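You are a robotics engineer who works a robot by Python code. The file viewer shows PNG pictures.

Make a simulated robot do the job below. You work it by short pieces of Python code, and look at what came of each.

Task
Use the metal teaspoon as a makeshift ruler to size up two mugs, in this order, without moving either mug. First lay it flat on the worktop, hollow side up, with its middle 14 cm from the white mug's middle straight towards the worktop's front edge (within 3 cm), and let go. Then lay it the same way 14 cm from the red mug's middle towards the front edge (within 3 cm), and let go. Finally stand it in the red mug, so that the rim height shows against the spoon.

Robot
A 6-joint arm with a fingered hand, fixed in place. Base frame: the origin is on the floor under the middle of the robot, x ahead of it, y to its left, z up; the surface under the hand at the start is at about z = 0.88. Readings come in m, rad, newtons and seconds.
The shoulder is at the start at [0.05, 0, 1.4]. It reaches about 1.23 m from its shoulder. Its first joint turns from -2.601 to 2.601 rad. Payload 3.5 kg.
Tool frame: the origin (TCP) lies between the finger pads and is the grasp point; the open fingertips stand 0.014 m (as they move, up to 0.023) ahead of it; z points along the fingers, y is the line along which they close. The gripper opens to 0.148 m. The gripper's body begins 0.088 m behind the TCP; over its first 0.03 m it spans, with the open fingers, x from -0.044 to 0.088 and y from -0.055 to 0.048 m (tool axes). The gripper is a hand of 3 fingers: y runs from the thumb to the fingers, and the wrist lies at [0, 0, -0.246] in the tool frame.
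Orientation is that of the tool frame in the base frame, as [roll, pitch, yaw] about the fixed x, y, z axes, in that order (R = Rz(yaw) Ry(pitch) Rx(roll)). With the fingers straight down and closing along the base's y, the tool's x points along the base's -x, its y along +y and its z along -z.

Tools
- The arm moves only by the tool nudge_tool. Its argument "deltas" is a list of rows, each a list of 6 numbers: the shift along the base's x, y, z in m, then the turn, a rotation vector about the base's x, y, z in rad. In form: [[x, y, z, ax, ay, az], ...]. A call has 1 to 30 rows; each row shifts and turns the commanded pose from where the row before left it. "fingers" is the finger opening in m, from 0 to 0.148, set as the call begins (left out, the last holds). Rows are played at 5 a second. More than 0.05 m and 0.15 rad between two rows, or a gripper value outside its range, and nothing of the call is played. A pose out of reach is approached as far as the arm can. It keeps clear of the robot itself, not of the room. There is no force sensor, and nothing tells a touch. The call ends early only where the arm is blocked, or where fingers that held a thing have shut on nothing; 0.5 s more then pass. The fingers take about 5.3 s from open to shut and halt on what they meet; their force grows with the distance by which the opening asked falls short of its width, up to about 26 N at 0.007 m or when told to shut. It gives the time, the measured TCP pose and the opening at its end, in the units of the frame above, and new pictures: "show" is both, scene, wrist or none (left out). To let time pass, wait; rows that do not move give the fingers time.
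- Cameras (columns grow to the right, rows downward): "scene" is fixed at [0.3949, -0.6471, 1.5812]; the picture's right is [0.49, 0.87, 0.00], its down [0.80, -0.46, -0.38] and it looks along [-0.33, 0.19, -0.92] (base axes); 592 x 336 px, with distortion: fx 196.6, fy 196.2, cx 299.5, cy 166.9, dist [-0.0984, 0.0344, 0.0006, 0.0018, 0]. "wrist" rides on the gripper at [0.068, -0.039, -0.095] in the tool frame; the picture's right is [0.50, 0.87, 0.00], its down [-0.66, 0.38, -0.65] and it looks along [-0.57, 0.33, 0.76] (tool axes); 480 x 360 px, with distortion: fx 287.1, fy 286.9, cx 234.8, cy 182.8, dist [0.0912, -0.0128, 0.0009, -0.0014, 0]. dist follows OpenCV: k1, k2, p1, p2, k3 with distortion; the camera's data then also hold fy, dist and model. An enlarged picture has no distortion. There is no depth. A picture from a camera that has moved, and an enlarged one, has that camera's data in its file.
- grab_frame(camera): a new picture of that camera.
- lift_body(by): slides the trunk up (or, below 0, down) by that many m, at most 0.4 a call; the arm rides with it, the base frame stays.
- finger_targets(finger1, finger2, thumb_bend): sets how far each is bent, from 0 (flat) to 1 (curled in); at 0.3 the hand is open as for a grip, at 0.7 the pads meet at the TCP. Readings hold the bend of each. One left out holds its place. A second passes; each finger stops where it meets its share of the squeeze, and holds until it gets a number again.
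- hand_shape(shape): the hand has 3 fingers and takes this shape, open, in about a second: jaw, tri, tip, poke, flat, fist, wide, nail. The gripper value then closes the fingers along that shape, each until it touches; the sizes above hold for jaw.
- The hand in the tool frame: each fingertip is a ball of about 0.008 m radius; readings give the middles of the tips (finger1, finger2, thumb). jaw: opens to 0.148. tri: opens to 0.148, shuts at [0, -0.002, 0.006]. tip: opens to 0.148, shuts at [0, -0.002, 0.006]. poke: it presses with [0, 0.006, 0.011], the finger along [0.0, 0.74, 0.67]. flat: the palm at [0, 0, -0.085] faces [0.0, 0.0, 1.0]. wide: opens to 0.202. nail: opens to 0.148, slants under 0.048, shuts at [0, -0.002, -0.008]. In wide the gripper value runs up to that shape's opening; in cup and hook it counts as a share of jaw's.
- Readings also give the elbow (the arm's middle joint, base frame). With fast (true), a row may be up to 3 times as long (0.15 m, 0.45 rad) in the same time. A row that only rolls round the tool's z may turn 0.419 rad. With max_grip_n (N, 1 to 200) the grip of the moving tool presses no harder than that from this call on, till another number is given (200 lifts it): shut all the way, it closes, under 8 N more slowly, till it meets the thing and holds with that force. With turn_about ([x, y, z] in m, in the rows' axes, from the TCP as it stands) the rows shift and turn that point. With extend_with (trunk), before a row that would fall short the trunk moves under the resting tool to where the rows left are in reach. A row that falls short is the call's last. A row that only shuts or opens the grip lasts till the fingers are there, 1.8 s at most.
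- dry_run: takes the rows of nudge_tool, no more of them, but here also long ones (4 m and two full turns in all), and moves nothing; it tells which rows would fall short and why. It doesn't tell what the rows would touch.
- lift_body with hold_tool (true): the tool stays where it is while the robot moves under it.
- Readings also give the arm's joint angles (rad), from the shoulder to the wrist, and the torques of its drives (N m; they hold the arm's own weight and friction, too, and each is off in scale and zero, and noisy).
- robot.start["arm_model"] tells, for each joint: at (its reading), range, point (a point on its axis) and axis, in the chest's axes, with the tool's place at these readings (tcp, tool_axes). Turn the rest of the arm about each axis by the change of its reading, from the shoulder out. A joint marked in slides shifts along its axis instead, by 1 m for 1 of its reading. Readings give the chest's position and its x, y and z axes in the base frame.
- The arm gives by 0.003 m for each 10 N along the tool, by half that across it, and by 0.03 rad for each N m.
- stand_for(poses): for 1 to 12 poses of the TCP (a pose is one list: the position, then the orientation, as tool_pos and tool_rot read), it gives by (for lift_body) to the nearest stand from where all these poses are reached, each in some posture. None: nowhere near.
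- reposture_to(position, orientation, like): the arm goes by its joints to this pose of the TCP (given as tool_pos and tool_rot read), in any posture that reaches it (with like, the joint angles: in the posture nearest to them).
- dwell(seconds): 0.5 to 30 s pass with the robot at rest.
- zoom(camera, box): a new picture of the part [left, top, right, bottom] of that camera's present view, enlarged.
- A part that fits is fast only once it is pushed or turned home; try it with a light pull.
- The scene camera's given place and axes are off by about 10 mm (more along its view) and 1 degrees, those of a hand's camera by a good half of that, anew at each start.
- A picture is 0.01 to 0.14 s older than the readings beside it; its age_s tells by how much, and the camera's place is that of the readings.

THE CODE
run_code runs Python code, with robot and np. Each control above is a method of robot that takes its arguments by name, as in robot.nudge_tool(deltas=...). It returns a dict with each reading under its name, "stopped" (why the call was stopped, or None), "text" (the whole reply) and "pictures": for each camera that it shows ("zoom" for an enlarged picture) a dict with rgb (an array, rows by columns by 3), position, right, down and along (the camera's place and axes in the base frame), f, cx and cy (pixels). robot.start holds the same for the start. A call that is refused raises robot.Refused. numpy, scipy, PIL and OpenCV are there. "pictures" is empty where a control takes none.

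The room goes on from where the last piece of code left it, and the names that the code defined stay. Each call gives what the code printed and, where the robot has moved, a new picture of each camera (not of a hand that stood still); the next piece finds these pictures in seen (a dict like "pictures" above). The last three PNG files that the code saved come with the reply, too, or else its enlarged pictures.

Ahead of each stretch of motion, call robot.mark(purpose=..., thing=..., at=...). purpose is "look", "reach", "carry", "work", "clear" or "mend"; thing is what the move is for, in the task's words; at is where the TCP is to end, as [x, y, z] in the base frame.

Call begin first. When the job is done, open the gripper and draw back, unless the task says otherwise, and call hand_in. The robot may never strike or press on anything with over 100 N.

Request:
begin()

```text
The code runs in /workdir/runs/start0.
t: 0.0
tool_pos: [-0.0915, -0.6589, 1.1536]
tool_rot: [-3.14, 0.002, -3.141]
finger_gap: 0.1477
shape: jaw
bend: [0.3, 0.3, 0.3]
fingertips: [[0.0716, 0.0416, 0.0055], [-0.0712, 0.0414, 0.0062], [0.0003, -0.082, 0.0064]]
joint angles: [1.78, 0.0, 0.122, 0.112, 0.0, -1.571, 2.932]
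joint torques: [-0.05, -0.03, 0.05, 0.3, -0.01, 0.04, 0.0]
elbow: [-0.0701, -0.5621, 1.4001]
trunk travel left (down, up): [-0.915, 0.055]
chest position: [-0.0006, 0.0002, 1.3999]
chest axes: [[1.0, 0.0, 0.0], [0.0, 1.0, 0.0001], [0.0, -0.0001, 1.0]]
at 0 s; pictures: scene, wrist
```

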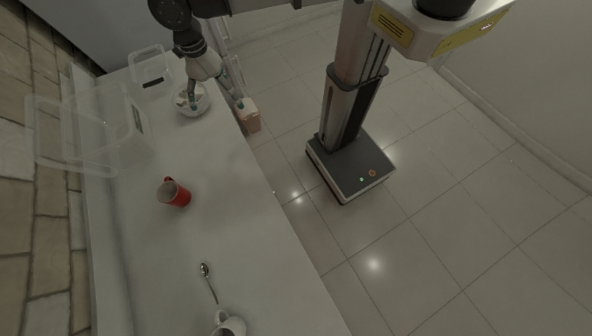

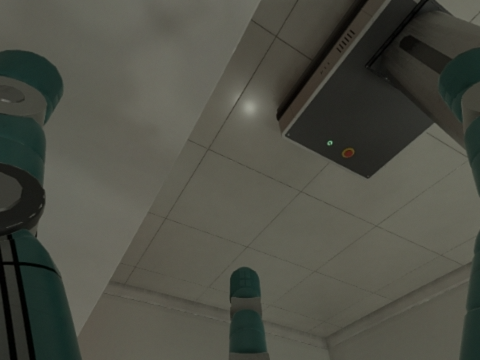

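```python
import json
from PIL import Image
for k,v in robot.start.items():
    if k not in('pictures',): print(k, v)
for c,p in robot.start['pictures'].items():
    print(c,{k:v for k,v in p.items() if k!='rgb'})
p=robot.start['pictures']['scene']
Image.fromarray(p['rgb']).resize((1776,1008),Image.LANCZOS).save('s0.png')
z1=robot.zoom(camera='scene',box=[170,246,270,336])
z2=robot.zoom(camera='scene',box=[130,155,220,225])
for n,z in (('z1',z1),('z2',z2)):
    q=z['pictures']['zoom']; print({k:v for k,v in q.items() if k!='rgb'}, q['rgb'].shape)
    Image.fromarray(q['rgb']).save(n+'.png')
```

```text
stopped None
text t: 0.0
tool_pos: [-0.0915, -0.6589, 1.1536]
tool_rot: [-3.14, 0.002, -3.141]
finger_gap: 0.1477
shape: jaw
bend: [0.3, 0.3, 0.3]
fingertips: [[0.0716, 0.0416, 0.0055], [-0.0712, 0.0414, 0.0062], [0.0003, -0.082, 0.0064]]
joint angles: [1.78, 0.0, 0.122, 0.112, 0.0, -1.571, 2.932]
joint torques: [-0.05, -0.03, 0.05, 0.3, -0.01, 0.04, 0.0]
elbow: [-0.0701, -0.5621, 1.4001]
trunk travel left (down, up): [-0.915, 0.055]
chest position: [-0.0006, 0.0002, 1.3999]
chest axes: [[1.0, 0.0, 0.0], [0.0, 1.0, 0.0001], [0.0, -0.0001, 1.0]]
t 0.0
tool_pos [-0.0915, -0.6589, 1.1536]
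tool_rot [-3.14, 0.002, -3.141]
finger_gap 0.1477
shape jaw
bend [0.3, 0.3, 0.3]
fingertips [[0.0716, 0.0416, 0.0055], [-0.0712, 0.0414, 0.0062], [0.0003, -0.082, 0.0064]]
joint angles [1.78, 0.0, 0.122, 0.112, 0.0, -1.571, 2.932]
joint torques [-0.05, -0.03, 0.05, 0.3, -0.01, 0.04, 0.0]
elbow [-0.0701, -0.5621, 1.4001]
trunk travel left (down, up) [-0.915, 0.055]
chest position [-0.0006, 0.0002, 1.3999]
chest axes [[1.0, 0.0, 0.0], [0.0, 1.0, 0.0001], [0.0, -0.0001, 1.0]]
arm_model {'at': [1.77971, 0.0, 0.12235, 0.11205, 0.0, -1.5708, 2.93268], 'range': [[-2.56563, 2.56563], [0.0, 0.0], [0.0, 0.27925], [0.0, 0.27925], [-2.86234, 2.86234], [-2.00713, 2.00713], [-3.00197, 3.00197]], 'point': [[0.0501, 0.0001, -0.1099], [0.0501, 0.0001, 0.0001], [-0.0417, -0.4327, 0.0001], [-0.0691, -0.5619, 0.0001], [-0.0691, -0.5619, 0.0001], [-0.0898, -0.6597, 0.0001], [-0.0898, -0.6597, -0.0649]], 'axis': [[0.0, -0.0001, -1.0], [0.0, 0.0, 0.0], [-0.2073, -0.9783, 0.0001], [-0.2073, -0.9783, 0.0001], [-0.2073, -0.9783, 0.0001], [-0.9783, 0.2073, 0.0001], [-0.0001, 0.0, -1.0]], 'slides': [False, False, True, True, False, False, False], 'tcp': [-0.0898, -0.6597, -0.2456], 'tool_axes': [[-1.0, 0.0, 0.0001], [0.0, 1.0, 0.0], [-0.0001, 0.0, -1.0]]}
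scene {'position': array([ 0.3949, -0.6471,  1.5812]), 'right': array([0.4941, 0.8694, 0.    ]), 'down': array([ 0.8026, -0.4561, -0.3845]), 'along': array([-0.3343,  0.19  , -0.9231]), 'f': 196.6, 'cx': 299.5, 'cy': 166.9, 'fy': 196.2, 'dist': array([-0.0984,  0.0344,  0.0006,  0.0018,  0.    ]), 'model': 'radial', 'age_s': 0.049}
wrist {'position': array([-0.1571, -0.6993,  1.2499]), 'right': array([-0.5004,  0.8658, -0.0015]), 'down': array([0.6543, 0.3793, 0.6543]), 'along': array([ 0.567 ,  0.3264, -0.7562]), 'f': 287.1, 'cx': 234.8, 'cy': 182.8, 'fy': 286.9, 'dist': array([ 0.0912, -0.0128,  0.0009, -0.0014,  0.    ]), 'model': 'radial', 'age_s': 0.035}
{'position': array([ 0.3949, -0.6471,  1.5812]), 'right': array([0.4941, 0.8694, 0.    ]), 'down': array([ 0.8026, -0.4561, -0.3845]), 'along': array([-0.3343,  0.19  , -0.9231]), 'f': 646.8, 'cx': 575.8, 'cy': -265.4, 'age_s': 0.049} (335, 592, 3)
{'position': array([ 0.3949, -0.6471,  1.5812]), 'right': array([0.4941, 0.8694, 0.    ]), 'down': array([ 0.8026, -0.4561, -0.3845]), 'along': array([-0.3343,  0.19  , -0.9231]), 'f': 876.0, 'cx': 881.3, 'cy': 57.3, 'age_s': 0.049} (335, 592, 3)
at 0 s; pictures: s0.png, z1.png, z2.png
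```

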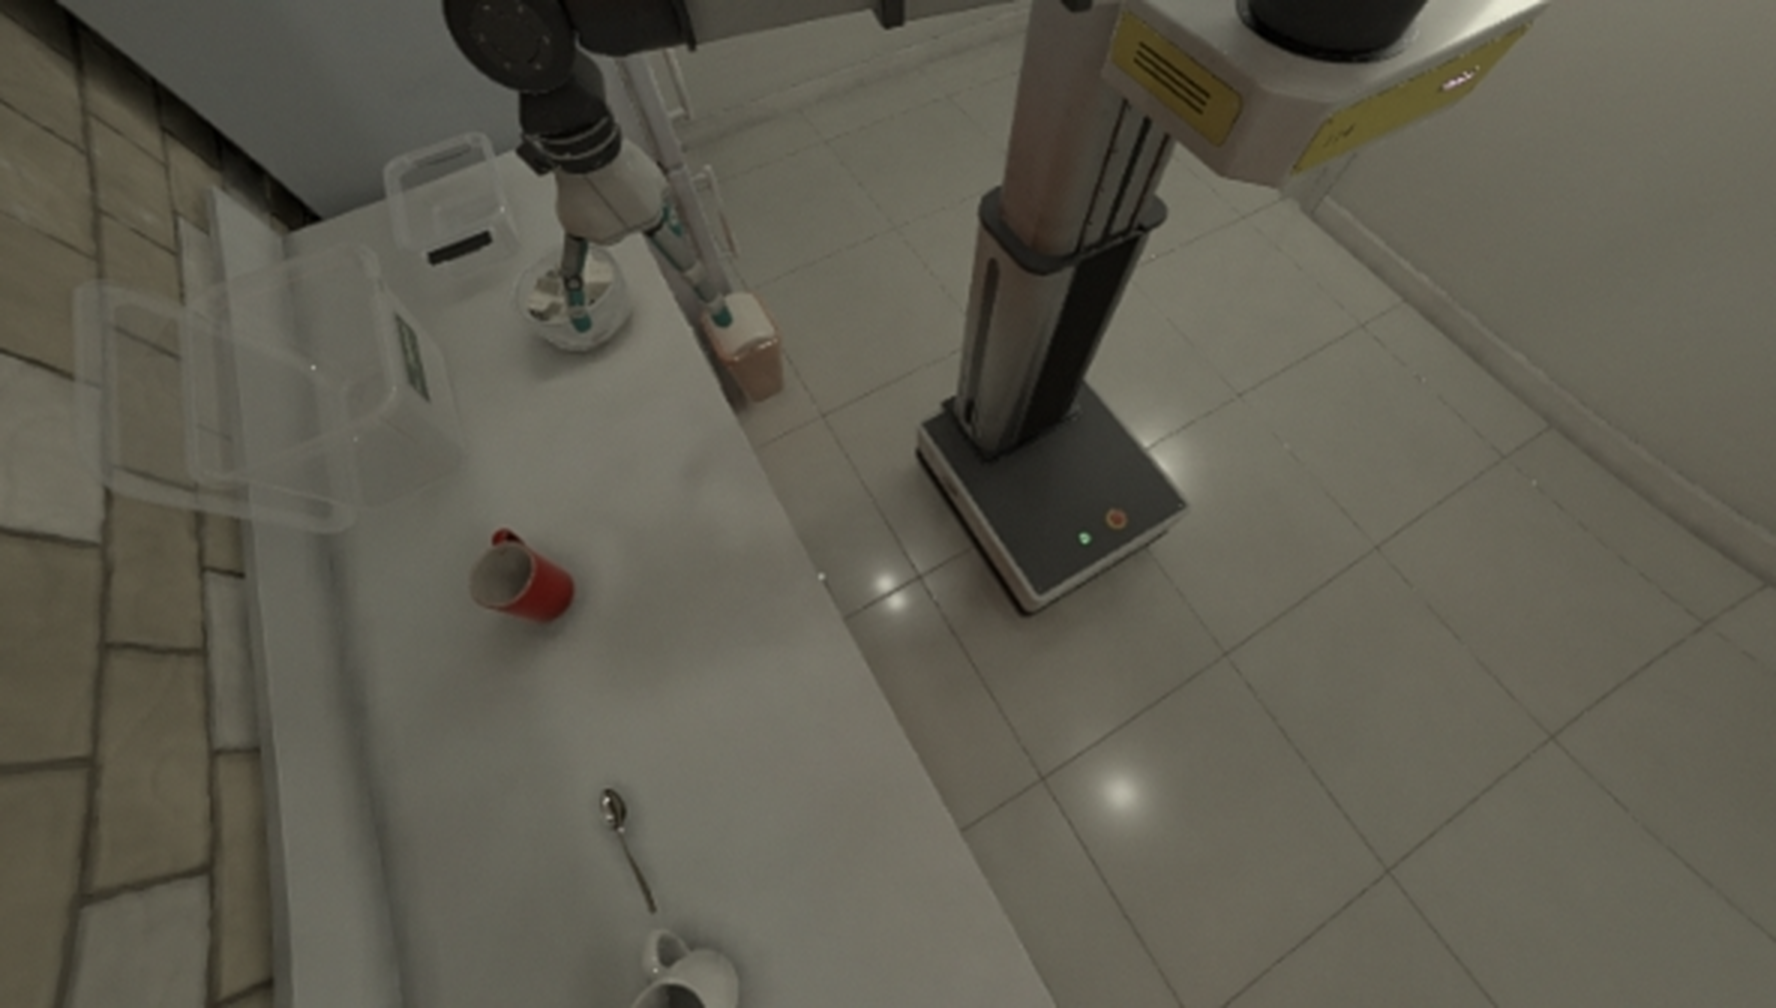

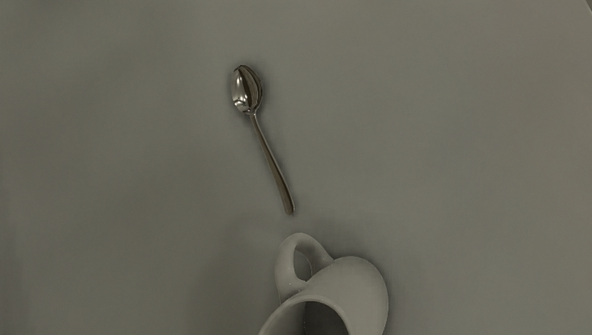

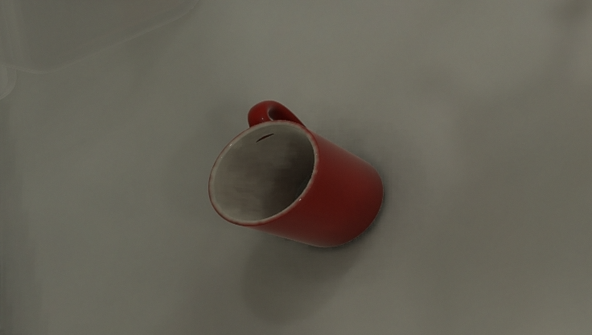

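```python
import cv2
from scipy.spatial.transform import Rotation as Rot
def ray(p,u,v):
    fx=p['f']; fy=p.get('fy',fx)
    if p.get('dist') is not None:
        K=np.array([[fx,0,p['cx']],[0,fy,p['cy']],[0,0,1.]])
        x,y=cv2.undistortPointsIter(np.array([[[u,v]]],float),K,np.array(p['dist']),None,None,(3,100,1e-10))[0,0]
    else:
        x=(u-p['cx'])/fx; y=(v-p['cy'])/fy
    d=x*np.array(p['right'])+y*np.array(p['down'])+np.array(p['along'])
    return np.array(p['position']),d/np.linalg.norm(d)
def onz(p,u,v,z=0.88):
    o,d=ray(p,u,v); return o+d*(z-o[2])/d[2]
def proj(p,X):
    X=np.atleast_2d(X)-np.array(p['position'])
    c=np.stack([X@np.array(p['right']),X@np.array(p['down']),X@np.array(p['along'])],1)
    fx=p['f']; fy=p.get('fy',fx)
    K=np.array([[fx,0,p['cx']],[0,fy,p['cy']],[0,0,1.]])
    d=p.get('dist'); d=np.zeros(5) if d is None else np.array(d)
    return cv2.projectPoints(c,np.zeros(3),np.zeros(3),K,d)[0][:,0]
np.set_printoptions(precision=4,suppress=True)
S=robot.start['pictures']['scene']
Z1=z1['pictures']['zoom'];Z2=z2['pictures']['zoom']
print('edge',[onz(S,u/3,v/3) for u,v in [(650,260),(740,425),(845,615),(960,830),(1055,1005)]])
print('back',[onz(S,u/3,v/3) for u,v in [(330,560),(400,980)]])
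print('spoon tip',onz(Z1,240,65),'neck',onz(Z1,252,113),'end',onz(Z1,291,214))
print('red base', onz(Z2,340,205), 'white base',onz(Z1,352,295))
za=robot.zoom(camera='scene',box=[180,256,240,312])['pictures']['zoom']
zb=robot.zoom(camera='scene',box=[195,296,265,336])['pictures']['zoom']
zc=robot.zoom(camera='scene',box=[148,172,198,212])['pictures']['zoom']
for n,q in (('za',za),('zb',zb),('zc',zc)):
    print(n,q['f'],q['cx'],q['cy'])
    Image.fromarray(q['rgb']).resize((1184,670),Image.LANCZOS).save(n+'.png')
print(robot.dry_run(deltas=[[0.5,-0.2,0,0,0,0],[0,0,-0.05,0,0,0],[0,0,-0.2,0,0,0]])['text'])
```

```text
edge [array([-0.4259, -0.6439,  0.88  ]), array([-0.0651, -0.6365,  0.88  ]), array([ 0.2384, -0.6318,  0.88  ]), array([ 0.5055, -0.6347,  0.88  ]), array([ 0.6892, -0.6368,  0.88  ])]
back [array([-0.1584, -1.2011,  0.88  ]), array([ 0.349 , -1.2057,  0.88  ])]
spoon tip [ 0.2816 -0.9567  0.88  ] neck [ 0.3264 -0.9599  0.88  ] end [ 0.4199 -0.9552  0.88  ]
red base [ 0.037  -0.9481  0.88  ] white base [ 0.501  -0.9295  0.88  ]
za 1029.5 793.0 -481.0
zb 1397.6 825.1 -958.8
zc 1545.2 1338.2 -41.0
would fall short: row 1, 2, 3 (row 1: joint 6 at its end (1 is at the shoulder); short by 0.477 m and 0.017 rad; the last pose is in reach with the trunk moved by -0.25 m; with extend_with the robot looks for a place from which the rows are in reach)
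fingertips at the last pose, as now bent (base frame): [[0.339, -0.819, 0.899], [0.481, -0.819, 0.899], [0.41, -0.942, 0.899]]
at 0 s; pictures: scene, wrist, za.png, zb.png, zc.png
```

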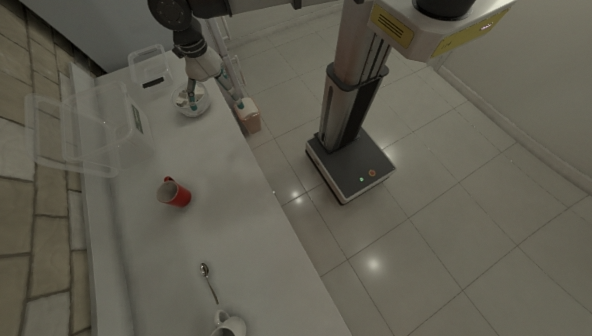

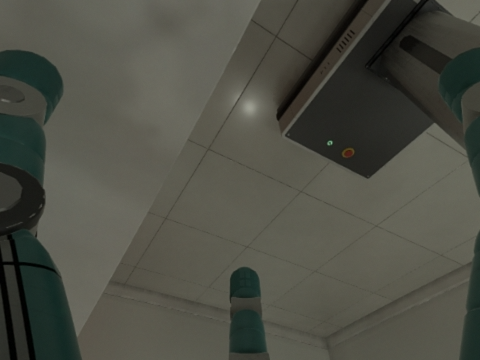

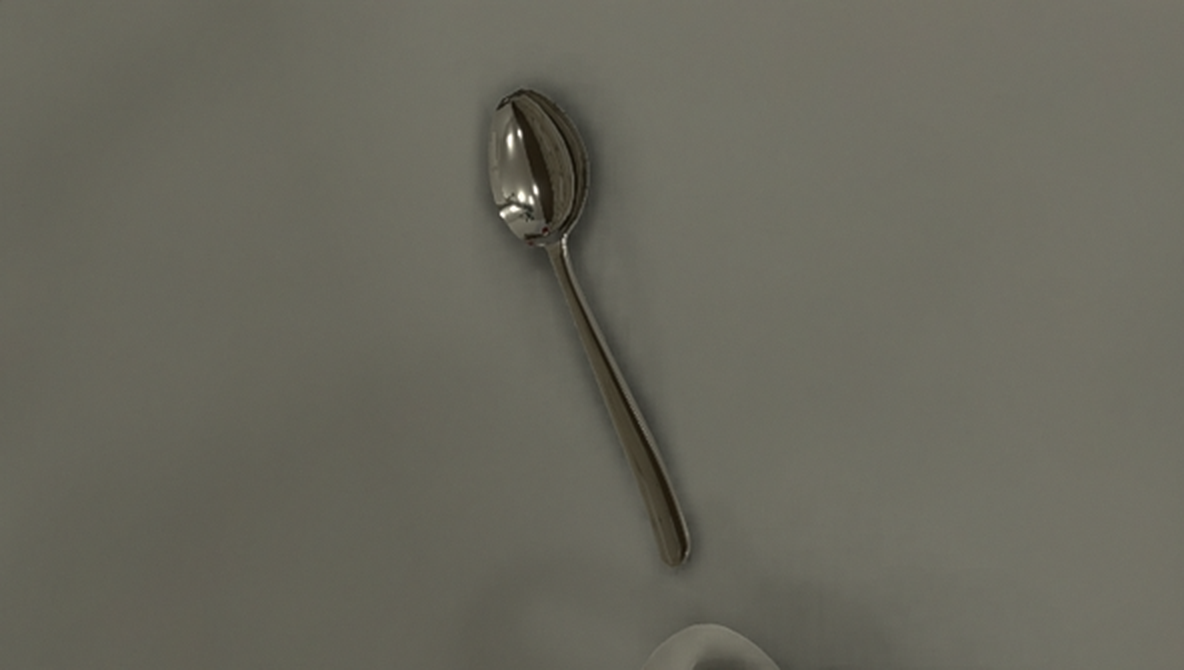

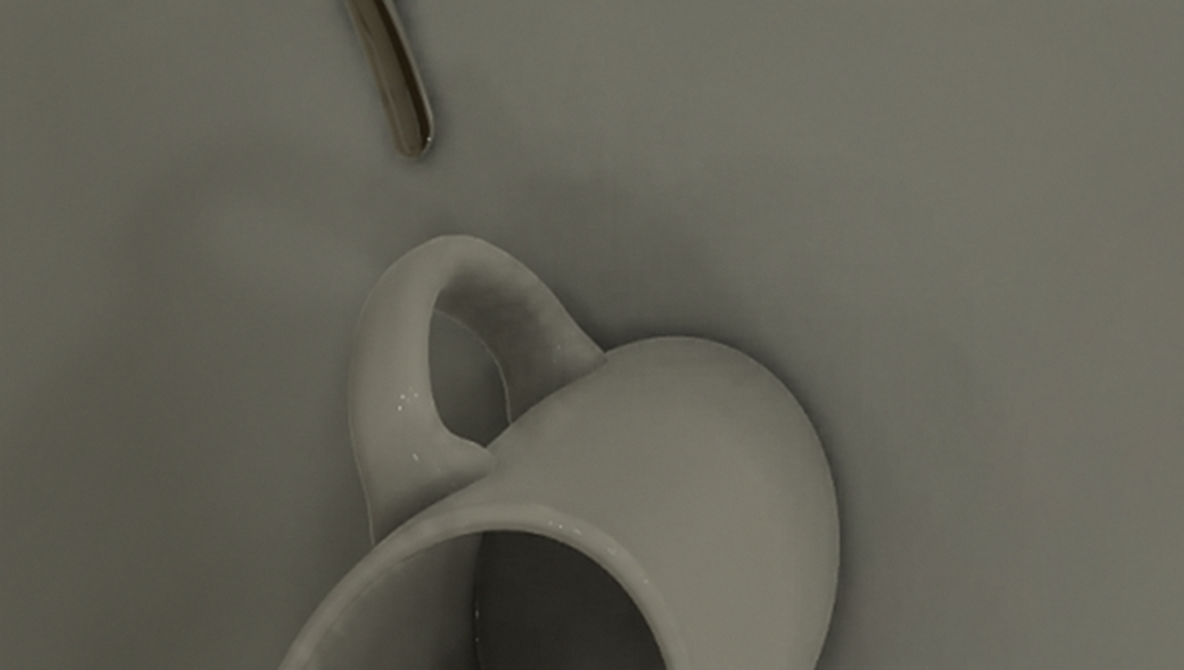

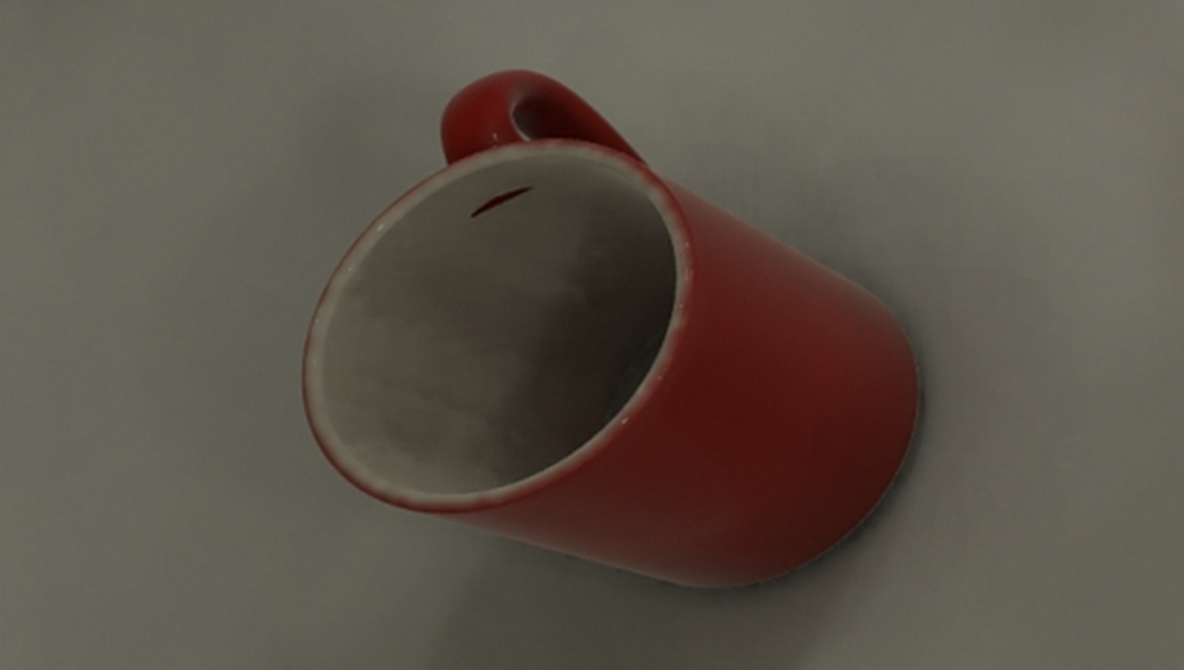

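```python
from scipy.optimize import least_squares
def circ(P):
    P=np.array(P)[:,:2]
    r=least_squares(lambda c:np.linalg.norm(P-c[:2],axis=1)-c[2],[*P.mean(0),0.04])
    return r.x,np.abs(r.fun).max()
rim=[(303,375),(320,295),(375,220),(450,165),(550,139),(640,162),(685,220),(692,290),(665,375),(600,450),(520,497),(430,512),(350,480),(315,435)]
for z in (0.96,0.97,0.98,0.99): print('red rim',z,circ([onz(zc,u/2,v/2,z) for u,v in rim]))
base=[(905,330),(919,385),(905,455),(860,525),(800,567),(730,588)]
print('red base',circ([onz(zc,u/2,v/2,0.883) for u,v in base]))
rimw=[(280,665),(320,600),(375,545),(440,510),(505,502),(580,520),(640,565),(680,630),(692,668)]
for z in (0.96,0.97,0.98,0.99): print('w rim',z,circ([onz(zb,u/2,v/2,z) for u,v in rimw]))
bw=[(610,350),(680,336),(750,357),(805,415),(835,490),(839,570),(828,660)]
print('w base',circ([onz(zb,u/2,v/2,0.888) for u,v in bw]))
for z in (0.93,0.95):print('w handle',onz(zb,450/2,237/2,z))
for d in ([[0,0,-0.02,0,0,0]],[[0,0,-0.05,0,0,0]],[[0,0,-0.1,0,0,0]],[[0,0,-0.2,0,0,0]],[[0.44,-0.25,0,0,0,3.14]],[[0.44,-0.25,0,0,0,-3.14]],[[0.44,-0.30,0,0,0,3.14]],[[0.44,-0.25,-0.1,0,0,3.14]]):
    print(d,robot.dry_run(deltas=d)['text'])
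```

```text
red rim 0.96 (array([ 0.0261, -0.9546,  0.0392]), np.float64(0.0007423818952888503))
red rim 0.97 (array([ 0.032 , -0.9497,  0.0385]), np.float64(0.0007304311242229619))
red rim 0.98 (array([ 0.038 , -0.9447,  0.0379]), np.float64(0.0007184803534062215))
red rim 0.99 (array([ 0.0439, -0.9398,  0.0373]), np.float64(0.000706529582436527))
red base (array([ 0.0337, -0.9488,  0.0373]), np.float64(0.0002774242356608225))
w rim 0.96 (array([ 0.5073, -0.9441,  0.0396]), np.float64(0.0003095965423208641))
w rim 0.97 (array([ 0.5055, -0.9393,  0.039 ]), np.float64(0.0003046126958904591))
w rim 0.98 (array([ 0.5037, -0.9345,  0.0383]), np.float64(0.0002996288495355631))
w rim 0.99 (array([ 0.5019, -0.9297,  0.0377]), np.float64(0.0002946450028373168))
w base (array([ 0.5073, -0.9378,  0.0389]), np.float64(0.0006685866604842147))
w handle [ 0.4335 -0.9327  0.93  ]
w handle [ 0.4323 -0.9239  0.95  ]
[[0, 0, -0.02, 0, 0, 0]] would fall short: row 1 (row 1: the arm can't take that pose from this posture; short by 0.02 m and 0.0 rad; no clear posture reaches the last pose from here; with extend_with the robot looks for a place from which the rows are in reach)
fingertips at the last pose, as now bent (base frame): [[-0.161, -0.619, 1.129], [-0.019, -0.619, 1.129], [-0.09, -0.742, 1.129]]
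[[0, 0, -0.05, 0, 0, 0]] would fall short: row 1 (row 1: the arm can't take that pose from this posture; short by 0.05 m and 0.0 rad; the last pose is in reach with the trunk moved by -0.05 m; with extend_with the robot looks for a place from which the rows are in reach)
fingertips at the last pose, as now bent (base frame): [[-0.161, -0.619, 1.099], [-0.019, -0.619, 1.099], [-0.09, -0.742, 1.099]]
[[0, 0, -0.1, 0, 0, 0]] would fall short: row 1 (row 1: the arm can't take that pose from this posture; short by 0.1 m and 0.0 rad; the last pose is in reach with the trunk moved by -0.1 m; with extend_with the robot looks for a place from which the rows are in reach)
fingertips at the last pose, as now bent (base frame): [[-0.161, -0.619, 1.049], [-0.019, -0.619, 1.049], [-0.09, -0.742, 1.049]]
[[0, 0, -0.2, 0, 0, 0]] would fall short: row 1 (row 1: the arm can't take that pose from this posture; short by 0.2 m and 0.0 rad; the last pose is in reach with the trunk moved by -0.2 m; with extend_with the robot looks for a place from which the rows are in reach)
fingertips at the last pose, as now bent (base frame): [[-0.161, -0.619, 0.949], [-0.019, -0.619, 0.949], [-0.09, -0.742, 0.949]]
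[[0.44, -0.25, 0, 0, 0, 3.14]] every row is in reach
fingertips at the last pose, as now bent (base frame): [[0.421, -0.951, 1.149], [0.279, -0.951, 1.149], [0.35, -0.828, 1.149]]
[[0.44, -0.25, 0, 0, 0, -3.14]] would fall short: row 1 (row 1: joint 6 at its end (1 is at the shoulder); short by 0.495 m and 3.072 rad; another posture of the arm reaches the last pose; with extend_with the robot looks for a place from which the rows are in reach)
fingertips at the last pose, as now bent (base frame): [[0.421, -0.951, 1.149], [0.279, -0.951, 1.149], [0.35, -0.828, 1.149]]
[[0.44, -0.3, 0, 0, 0, 3.14]] would fall short: row 1 (row 1: joint 2, 3 at its end (1 is at the shoulder); short by 0.016 m and 0.087 rad; no clear posture reaches the last pose from here; with extend_with the robot looks for a place from which the rows are in reach)
fingertips at the last pose, as now bent (base frame): [[0.421, -1.001, 1.149], [0.279, -1.001, 1.149], [0.35, -0.878, 1.149]]
[[0.44, -0.25, -0.1, 0, 0, 3.14]] would fall short: row 1 (row 1: the arm can't take that pose from this posture; short by 0.508 m and 3.089 rad; the last pose is in reach with the trunk moved by -0.1 m; with extend_with the robot looks for a place from which the rows are in reach)
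fingertips at the last pose, as now bent (base frame): [[0.421, -0.951, 1.049], [0.279, -0.951, 1.049], [0.35, -0.828, 1.049]]
at 0 s; pictures: scene, wrist
```

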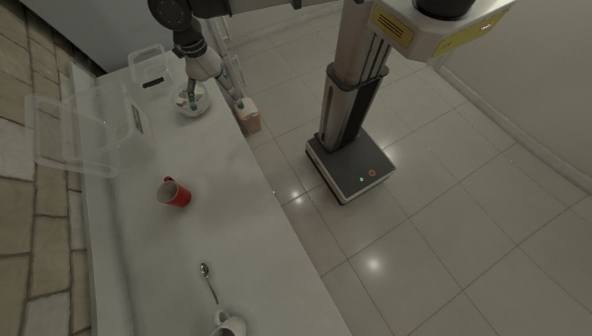

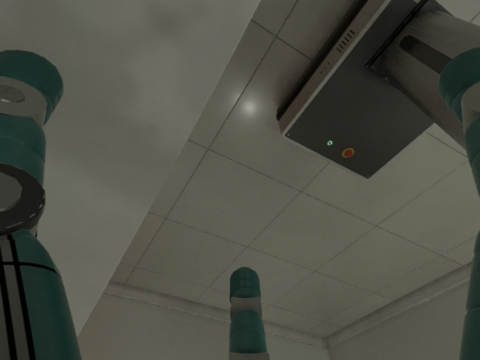

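```python
L=0.2457
cmd={'p':np.array([-0.09,-0.66,1.1545]),'R':np.diag([-1.,1,-1])}
def Rdown(yaw): return Rot.from_euler('z',yaw).as_matrix()@np.diag([1.,-1,-1])
def prof(n):
    if n<=3: return np.arange(1,n+1)/n
    k=min(3,n//2); w=np.ones(n)
    for i in range(k): w[i]=w[-1-i]=(i+1)/(k+1)
    return np.cumsum(w)/w.sum()
def plan(xy,R=None,rv=None,step=0.045,astep=0.14,nmin=1):
    p0,R0=cmd['p'],cmd['R']
    if rv is None: rv=np.zeros(3) if R is None else Rot.from_matrix(R@R0.T).as_rotvec()
    R1=Rot.from_rotvec(rv).as_matrix()@R0
    wz=p0[2]-L*R0[2,2]
    for n in range(nmin,61):
        rows=[];pp=p0;sp=0
        for s in prof(n):
            Rs=Rot.from_rotvec(rv*s).as_matrix()@R0
            p=np.array([*(p0[:2]+s*(np.array(xy)-p0[:2])),wz+L*Rs[2,2]])
            rows.append([*(p-pp),*(rv*(s-sp))]);pp=p;sp=s
        a=np.array(rows)
        if np.linalg.norm(a[:,:3],axis=1).max()<=step and np.linalg.norm(a[:,3:],axis=1).max()<=astep: break
    return a.tolist(),pp,R1
log=[]
def brief(r):
    log.append(r)
    for k in ('stopped','t','tool_pos','tool_rot','finger_gap','bend','fingertips','joint angles','joint torques','chest position'): print(' ',k,r.get(k))
    print('  cmd',cmd['p'])
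def go(pl,**kw):
    r=robot.nudge_tool(deltas=pl[0],**kw); cmd['p'],cmd['R']=pl[1],pl[2]; brief(r); return r
def lift(by):
    r=robot.lift_body(by=float(by)); cmd['p']=cmd['p']+[0,0,by]; brief(r); return r
pl=plan([0.350,-0.947],rv=np.array([0,0,np.pi+0.03]))
d=robot.dry_run(deltas=pl[0])['text'];print(len(pl[0]),d)
if d.startswith('every'):
    robot.mark(purpose='reach',thing='metal teaspoon',at=[0.352,-0.952,0.884])
    brief(robot.hand_shape(shape='nail'))
    r=go(pl,fingers=0.022)
```

```text
26 every row is in reach
fingertips at the last pose, as now bent (base frame): [[0.422, -0.986, 1.149], [0.28, -0.99, 1.149], [0.347, -0.865, 1.149]]
  stopped None
  t 0.9
  tool_pos [-0.0915, -0.6589, 1.1536]
  tool_rot [-3.14, 0.002, -3.141]
  finger_gap 0.1477
  bend [0.3, 0.3, 0.3]
  fingertips [[0.0716, 0.0416, 0.0055], [-0.0712, 0.0414, 0.0062], [0.0003, -0.082, 0.0064]]
  joint angles [1.78, 0.0, 0.122, 0.112, 0.0, -1.571, 2.932]
  joint torques [0.05, -0.02, 0.05, 0.2, -0.01, 0.03, 0.0]
  chest position [-0.0006, 0.0002, 1.3999]
  cmd [-0.09   -0.66    1.1545]
  stopped None
  t 6.5
  tool_pos [0.3498, -0.9463, 1.1549]
  tool_rot [3.139, 0.002, 0.033]
  finger_gap 0.0228
  bend [0.7, 0.7, 0.57]
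  fingertips [[0.0167, 0.0106, -0.0084], [-0.0166, 0.0102, -0.0086], [-0.0004, -0.019, -0.0083]]
  joint angles [1.264, 0.0, 0.278, 0.274, -0.002, -1.569, 0.274]
  joint torques [-0.16, -0.02, -0.37, -0.42, -0.06, -0.1, 0.01]
  chest position [-0.0004, 0.0001, 1.3999]
  cmd [ 0.35   -0.947   1.1545]
at 7 s; pictures: scene, wrist
```

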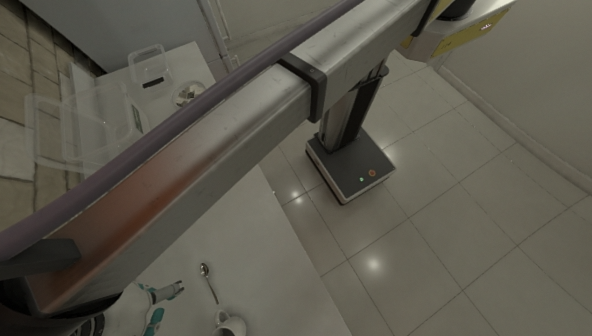

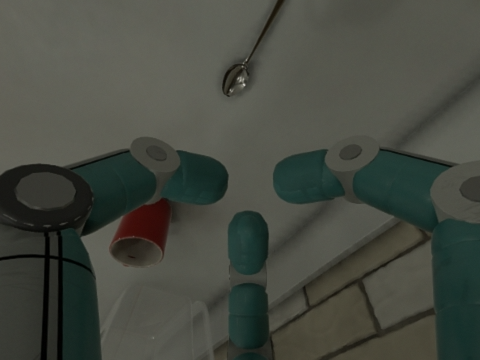

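```python
W1=seen['wrist'];S1=seen['scene'];r1=r
def toolR(r): return Rot.from_euler('xyz',r['tool_rot']).as_matrix()
def tips(r): return np.array(r['tool_pos'])+np.array(r['fingertips'])@toolR(r).T
print(proj(W1,tips(r)),proj(S1,tips(r)))
print({k:v for k,v in W1.items() if k!='rgb'})
def zm(cam,box,name,sc=2):
    q=robot.zoom(camera=cam,box=box)['pictures']['zoom']
    h,w=q['rgb'].shape[:2]
    im=np.clip(255*(q['rgb']/255.)**0.7*1.2,0,255).astype('uint8')
    Image.fromarray(im).resize((w*sc,h*sc),Image.LANCZOS).save(name+'.png')
    print(name,q['rgb'].shape,q['f'],q['cx'],q['cy'],q['position'])
    return q
w1a=zm('wrist',[180,0,320,105],'w1a')
w1b=zm('wrist',[85,190,205,280],'w1b')
s1a=zm('scene',[150,255,240,312],'s1a')
print(onz(W1,227,96,0.888),onz(W1,245,63,0.888),onz(W1,281,0,0.888))
```

```text
[[276.0582 169.617 ]
 [232.2705 219.9591]
 [187.1863 169.396 ]] [[146.7316 318.1318]
 [142.3772 299.6239]
 [159.764  299.0728]]
{'position': array([ 0.4168, -0.9064,  1.2501]), 'right': array([ 0.5288, -0.8487,  0.0009]), 'down': array([-0.6407, -0.3985,  0.6563]), 'along': array([-0.5567, -0.3476, -0.7545]), 'f': 287.1, 'cx': 234.8, 'cy': 182.8, 'fy': 286.9, 'dist': array([ 0.0912, -0.0128,  0.0009, -0.0014,  0.    ]), 'model': 'radial', 'age_s': 0.051}
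w1a (358, 480, 3) 995.5 188.1 616.1 [ 0.4168 -0.9064  1.2501]
w1b (358, 480, 3) 1155.0 593.0 -28.2 [ 0.4168 -0.9064  1.2501]
s1a (335, 592, 3) 1000.4 863.3 -462.1 [ 0.3949 -0.6471  1.5812]
[ 0.2728 -0.9845  0.888 ] [ 0.3199 -0.9818  0.888 ] [ 0.3922 -0.9796  0.888 ]
at 7 s; pictures: w1a.png, w1b.png, s1a.png
```

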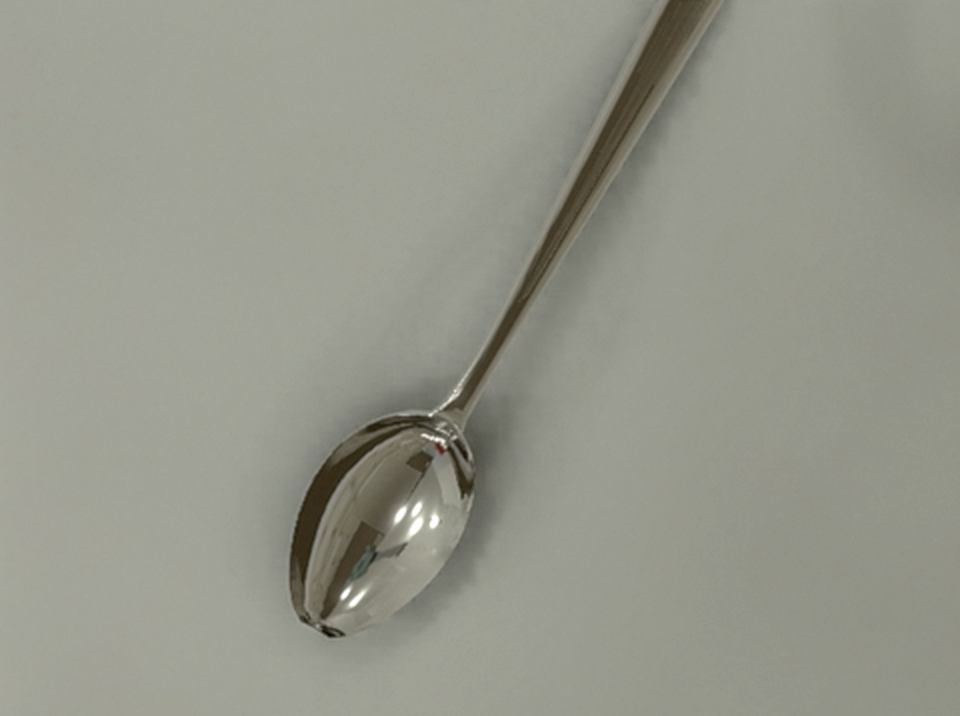

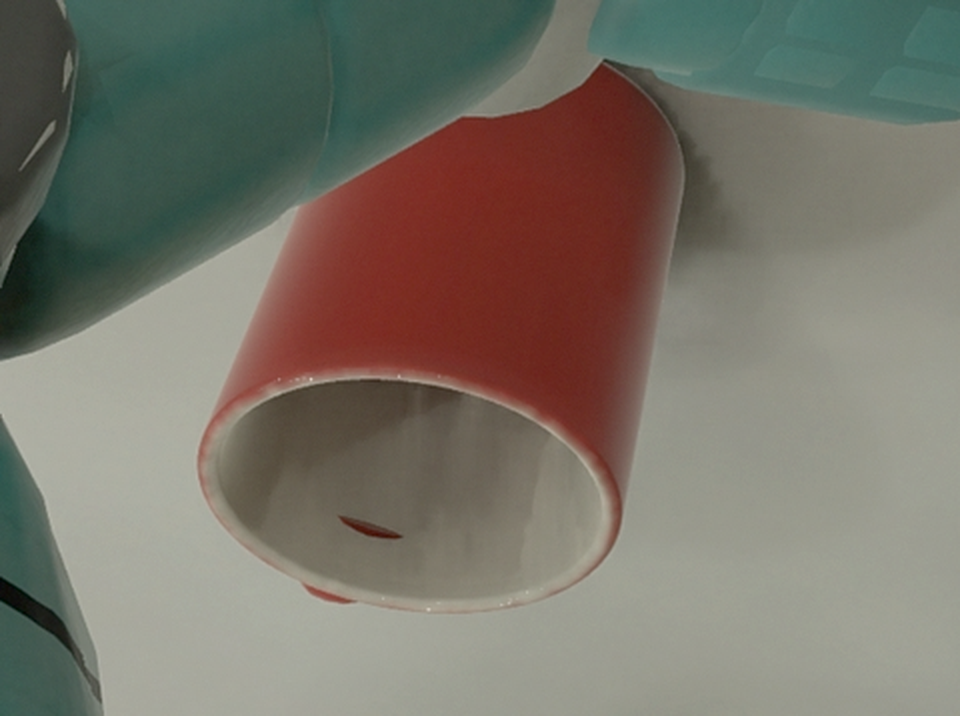

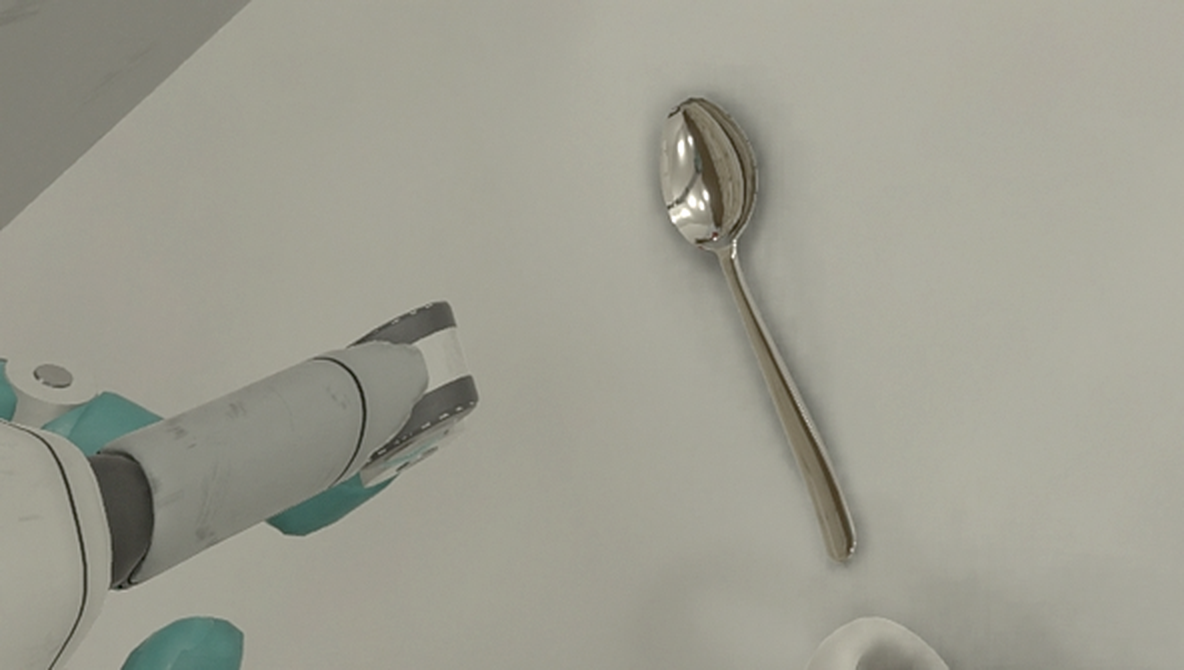

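```python
w1c=zm('wrist',[160,135,340,270],'w1c')
print(proj(w1c,tips(r))*2)
s1b=zm('scene',[120,270,200,336],'s1b')
print(proj(s1b,tips(r))*2)
```

```text
w1c (358, 480, 3) 766.6 200.1 127.4 [ 0.4168 -0.9064  1.2501]
[[620.2322 184.4295]
 [386.7517 453.0021]
 [146.767  183.3465]]
s1b (335, 592, 3) 888.5 971.1 -490.0 [ 0.3949 -0.6471  1.5812]
[[448.867  494.9506]
 [407.8034 313.5841]
 [582.2253 304.1135]]
at 7 s; pictures: w1c.png, s1b.png
```

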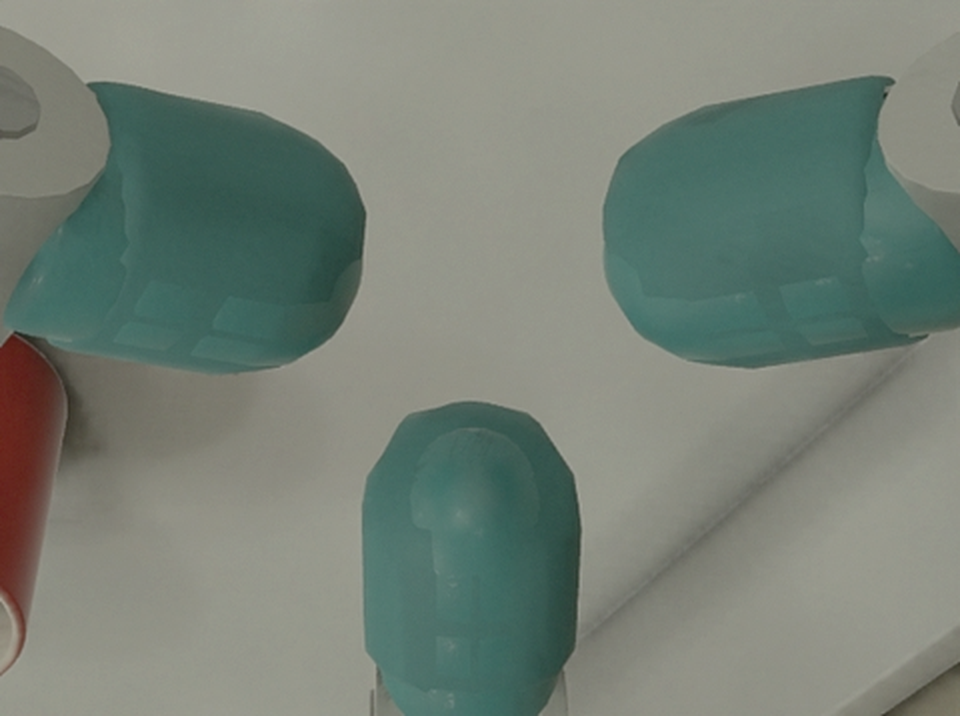

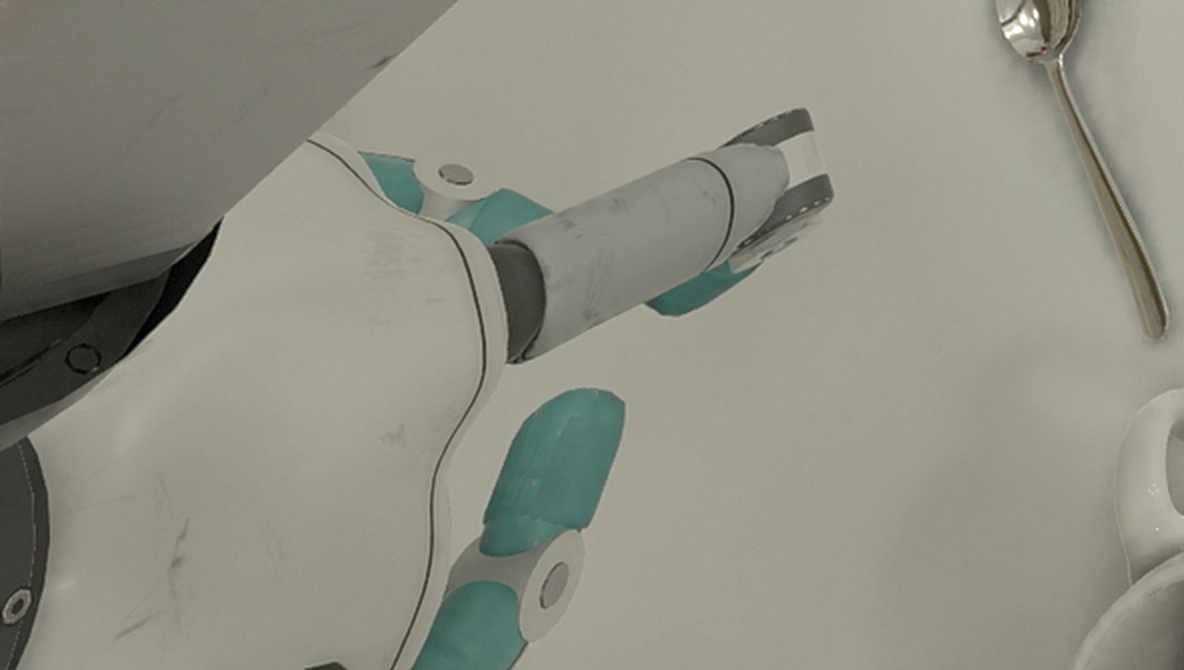

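```python
robot.mark(purpose='reach',thing='metal teaspoon',at=[0.348,-0.973,0.884])
r2=lift(-0.17)
W2=robot.grab_frame(camera='wrist')['pictures']['wrist']
print(W2['position'])
w2a=zm('wrist',[190,0,400,230],'w2a')
c=proj(S,tips(r2)).mean(0);print(c)
s2a=zm('scene',[int(c[0]-45),int(c[1]-28),int(c[0]+55),int(c[1]+28)],'s2a')
print(proj(s2a,tips(r2))*2)
```

```text
stopped None
  t 9.0
  tool_pos [0.35, -0.9462, 0.9848]
  tool_rot [3.139, 0.002, 0.032]
  finger_gap 0.0228
  bend [0.7, 0.7, 0.57]
  fingertips [[0.0167, 0.0106, -0.0084], [-0.0166, 0.0102, -0.0086], [-0.0004, -0.019, -0.0083]]
  joint angles [1.264, 0.0, 0.278, 0.274, -0.002, -1.569, 0.276]
  joint torques [0.01, -0.03, 0.11, 0.11, 0.03, -0.02, 0.0]
  chest position [-0.0009, -0.0007, 1.2296]
  cmd [ 0.35   -0.947   0.9845]
[ 0.4161 -0.9062  1.0798]
w2a (358, 480, 3) 459.4 146.9 283.2 [ 0.4161 -0.9062  1.0798]
[194.9181 287.9141]
s2a (335, 592, 3) 1012.7 848.9 -488.6 [ 0.3949 -0.6471  1.5812]
[[537.9455 438.0209]
 [494.2807 301.2619]
 [630.2649 294.3401]]
at 9 s; pictures: scene, wrist, w2a.png, s2a.png
```

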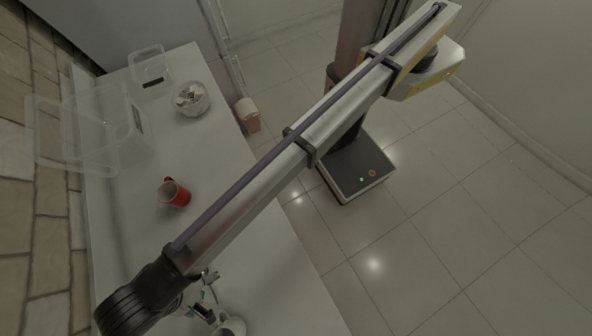

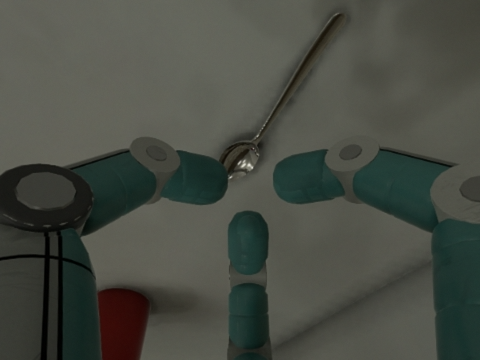

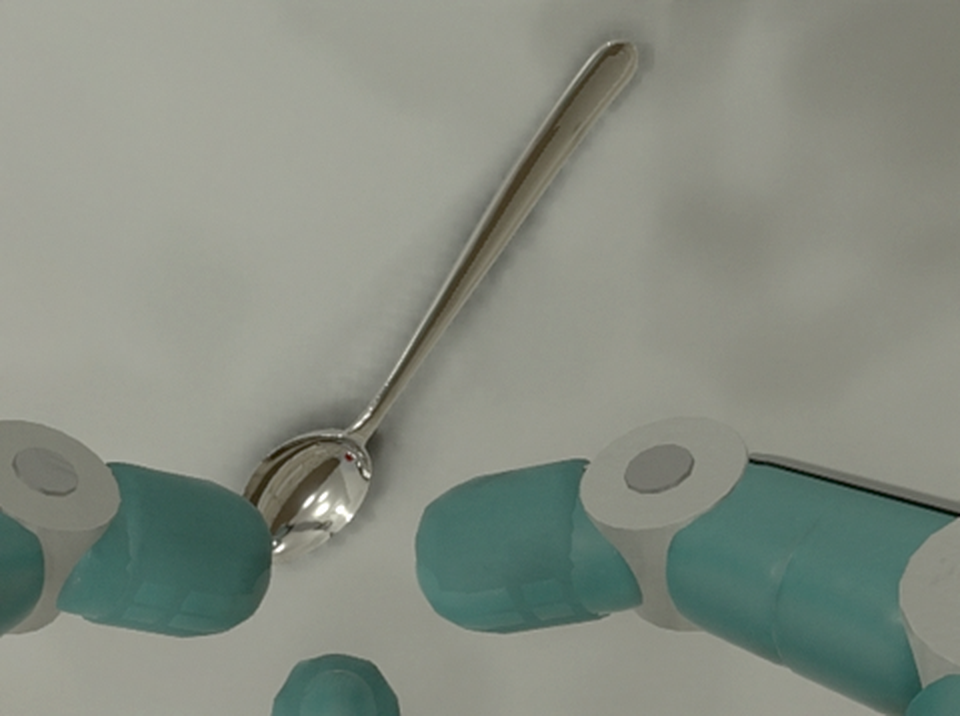

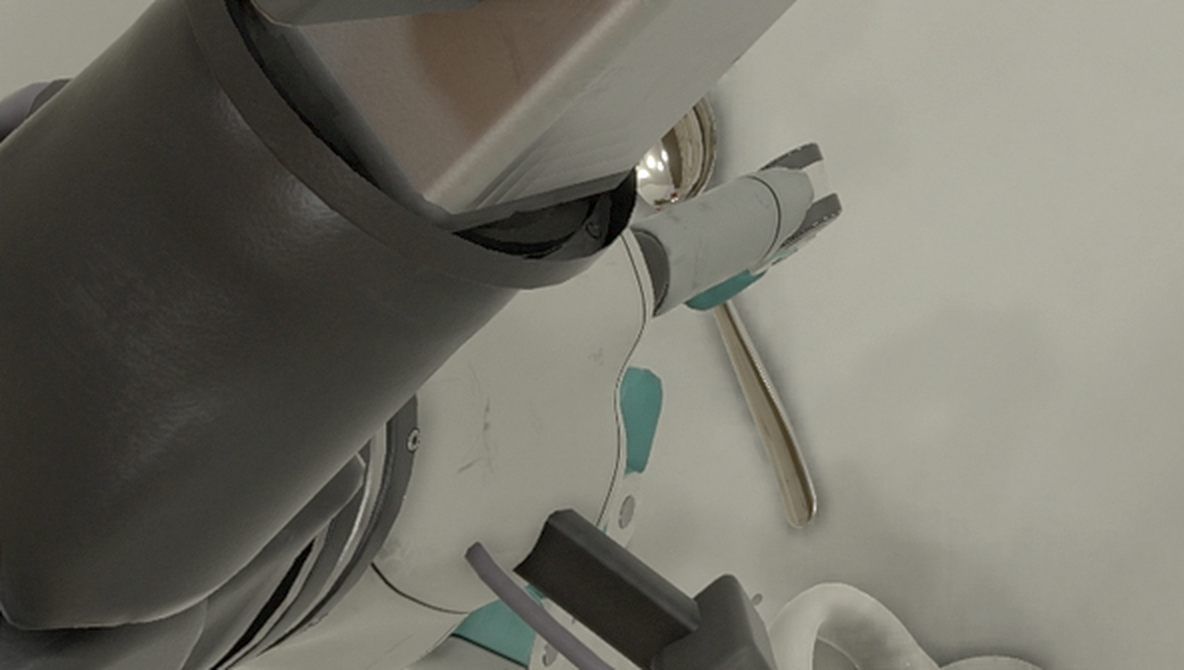

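```python
W0=robot.start['pictures']['wrist']; r0=robot.start
def corr(p,e):
    q=dict(p); A=np.stack([p['right'],p['down'],p['along']],1)
    q['position']=np.array(p['position'])+A@e[:3]
    A2=A@Rot.from_rotvec(e[3:]).as_matrix()
    q['right'],q['down'],q['along']=A2.T
    return q
# (cam, pic, u,v, point or name, sigma m)
obs=[]
T1=tips(r1);T2=tips(r2);T0=tips(r0)
for (u,v),X in zip([(730,238),(471,505),(240,243)],T1): obs.append(('w',w1c,u/2,v/2,X,0.0008))
obs.append(('w',W0,245,282,T0[1],0.0015))
obs+=[('s',s1b,585/2,432/2,T1[0],0.0015),('s',s2a,635/2,400/2,T2[0],0.0015),('s',S,581/3,322/3,T0[2],0.003),('s',S,721/3,316/3,T0[1],0.003)]
obs+=[('w',w1a,450/2,418/2,'neck',0.0006),('w',w2a,356/2,435/2,'neck',0.0006),('s',za,556/2,243/2,'neck',0.0008),
('w',w1a,318/2,632/2,'tip',0.001),('w',w2a,272/2,560/2,'tip',0.0015),('s',za,516/2,90/2,'tip',0.001),
('w',w2a,627/2,42/2,'end',0.0008),('s',za,676/2,567/2,'end',0.0008),
('w',w1b,338/2,516/2,'sl1',0.001),('s',zc,533/2,187/2,'sl1',0.001),('w',w1b,403/2,537/2,'sl2',0.001),('s',zc,471/2,217/2,'sl2',0.001),
('w',W0,348,153,'btn',0.005),('s',S,1116/3-.33,518/3-.33,'btn',0.005),('w',W0,330,143,'led',0.005),('s',S,1085/3-.33,538/3-.33,'led',0.005)]
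init={'neck':[.32,-.97,.89],'tip':[.28,-.97,.89],'end':[.42,-.97,.88],'sl1':[0,-.96,.96],'sl2':[0,-.97,.96],'btn':[.2,0,.2],'led':[.2,-.05,.2]}
rimW=[(198,465),(215,415),(270,380),(370,366),(470,382),(560,425),(610,475),(621,520),(600,565),(540,600),(450,613),(350,601),(270,565),(215,515)]
def solve():
    names=list(init)
    def f(x):
        E={'w':x[:6],'s':x[6:12]}; m=x[12:16]; P=dict(zip(names,x[16:].reshape(-1,3)))
        out=[x[:3]/0.006,x[3:6]/0.008,x[6:9]/np.array([.012,.012,.018]),x[9:12]/0.016]
        for c,p,u,v,X,sg in obs:
            q=corr(p,E[c]);o,d=ray(q,u,v); X=P[X] if isinstance(X,str) else X
            out.append(np.cross(X-o,d)/sg)
        for c,p,pts in (('s',zc,rim),('w',w1b,rimW)):
            q=corr(p,E[c]); out.append(np.array([np.linalg.norm(onz(q,u/2,v/2,m[2])[:2]-m[:2])-m[3] for u,v in pts])/0.0015)
        return np.concatenate(out)
    x0=np.concatenate([np.zeros(12),[.03,-.96,.97,.038],np.ravel([init[n] for n in names])])
    s=least_squares(f,x0,x_scale=0.01); sd=np.sqrt(np.diag(np.linalg.inv(s.jac.T@s.jac)))
    print('cost',s.cost,'\nw',s.x[:6],'\ns',s.x[6:12],'\nred',s.x[12:16],sd[12:16])
    for n,a,b in zip(names,s.x[16:].reshape(-1,3),sd[16:].reshape(-1,3)): print(n,a,b)
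    return s.x
X=solve();EW=X[:6];ES=X[6:12]
q=corr(zc,ES)
for z in (0.87,0.875,0.88,0.885,0.89): print('red base',z,circ([onz(q,u/2,v/2,z) for u,v in base]))
q=corr(zb,ES)
print('w base',circ([onz(q,u/2,v/2,0.886) for u,v in bw]),[circ([onz(q,u/2,v/2,z) for u,v in rimw]) for z in (.96,.97,.98)],onz(q,225,118,0.935))
q=corr(S,ES);print([onz(q,u/3,v/3) for u,v in [(650,260),(740,425),(845,615),(960,830),(1055,1005)]])
q=corr(W0,EW);print(onz(q,261,0),onz(q,76,340))
```

```text
cost 12.709594540718786 
w [-0.0068 -0.0033  0.004   0.0084  0.0027  0.0086] 
s [-0.0051  0.0024 -0.0151  0.0039 -0.0099  0.0113] 
red [ 0.018  -0.9702  0.9728  0.0398] [0.0034 0.0022 0.0033 0.0004]
neck [ 0.3218 -0.9754  0.8918] [0.0018 0.0016 0.0033]
tip [ 0.2748 -0.9772  0.8863] [0.0021 0.0019 0.004 ]
end [ 0.414  -0.9508  0.9421] [0.0013 0.0086 0.021 ]
sl1 [-0.0174 -0.9634  0.9581] [0.0043 0.0025 0.0041]
sl2 [-0.0176 -0.9772  0.958 ] [0.0043 0.0026 0.0041]
btn [0.2065 0.0493 0.2492] [0.0058 0.014  0.0216]
led [ 0.208  -0.0447  0.242 ] [0.0056 0.0123 0.0216]
red base 0.87 (array([ 0.012 , -0.9756,  0.0389]), np.float64(0.0002943096866088943))
red base 0.875 (array([ 0.0147, -0.9734,  0.0387]), np.float64(0.00029227761724603257))
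red base 0.88 (array([ 0.0174, -0.9712,  0.0384]), np.float64(0.0002902455479780186))
red base 0.885 (array([ 0.0201, -0.969 ,  0.0381]), np.float64(0.0002882134784986598))
red base 0.89 (array([ 0.0227, -0.9668,  0.0379]), np.float64(0.00028618140925656954))
w base (array([ 0.5054, -0.9607,  0.0398]), np.float64(0.0006727214623781577)) [(array([ 0.5063, -0.9666,  0.0408]), np.float64(0.0002979977818614518)), (array([ 0.5046, -0.9617,  0.0402]), np.float64(0.0002932987060562317)), (array([ 0.5029, -0.9568,  0.0396]), np.float64(0.0002885996304524893))] [ 0.4298 -0.9523  0.935 ]
[array([-0.4538, -0.6536,  0.88  ]), array([-0.0793, -0.6485,  0.88  ]), array([ 0.2325, -0.6458,  0.88  ]), array([ 0.5047, -0.6506,  0.88  ]), array([ 0.6907, -0.654 ,  0.88  ])]
[-0.1202 -0.6513  0.88  ] [ 0.8447 -0.6506  0.88  ]
at 9 s; pictures: none, as the robot has not moved
```

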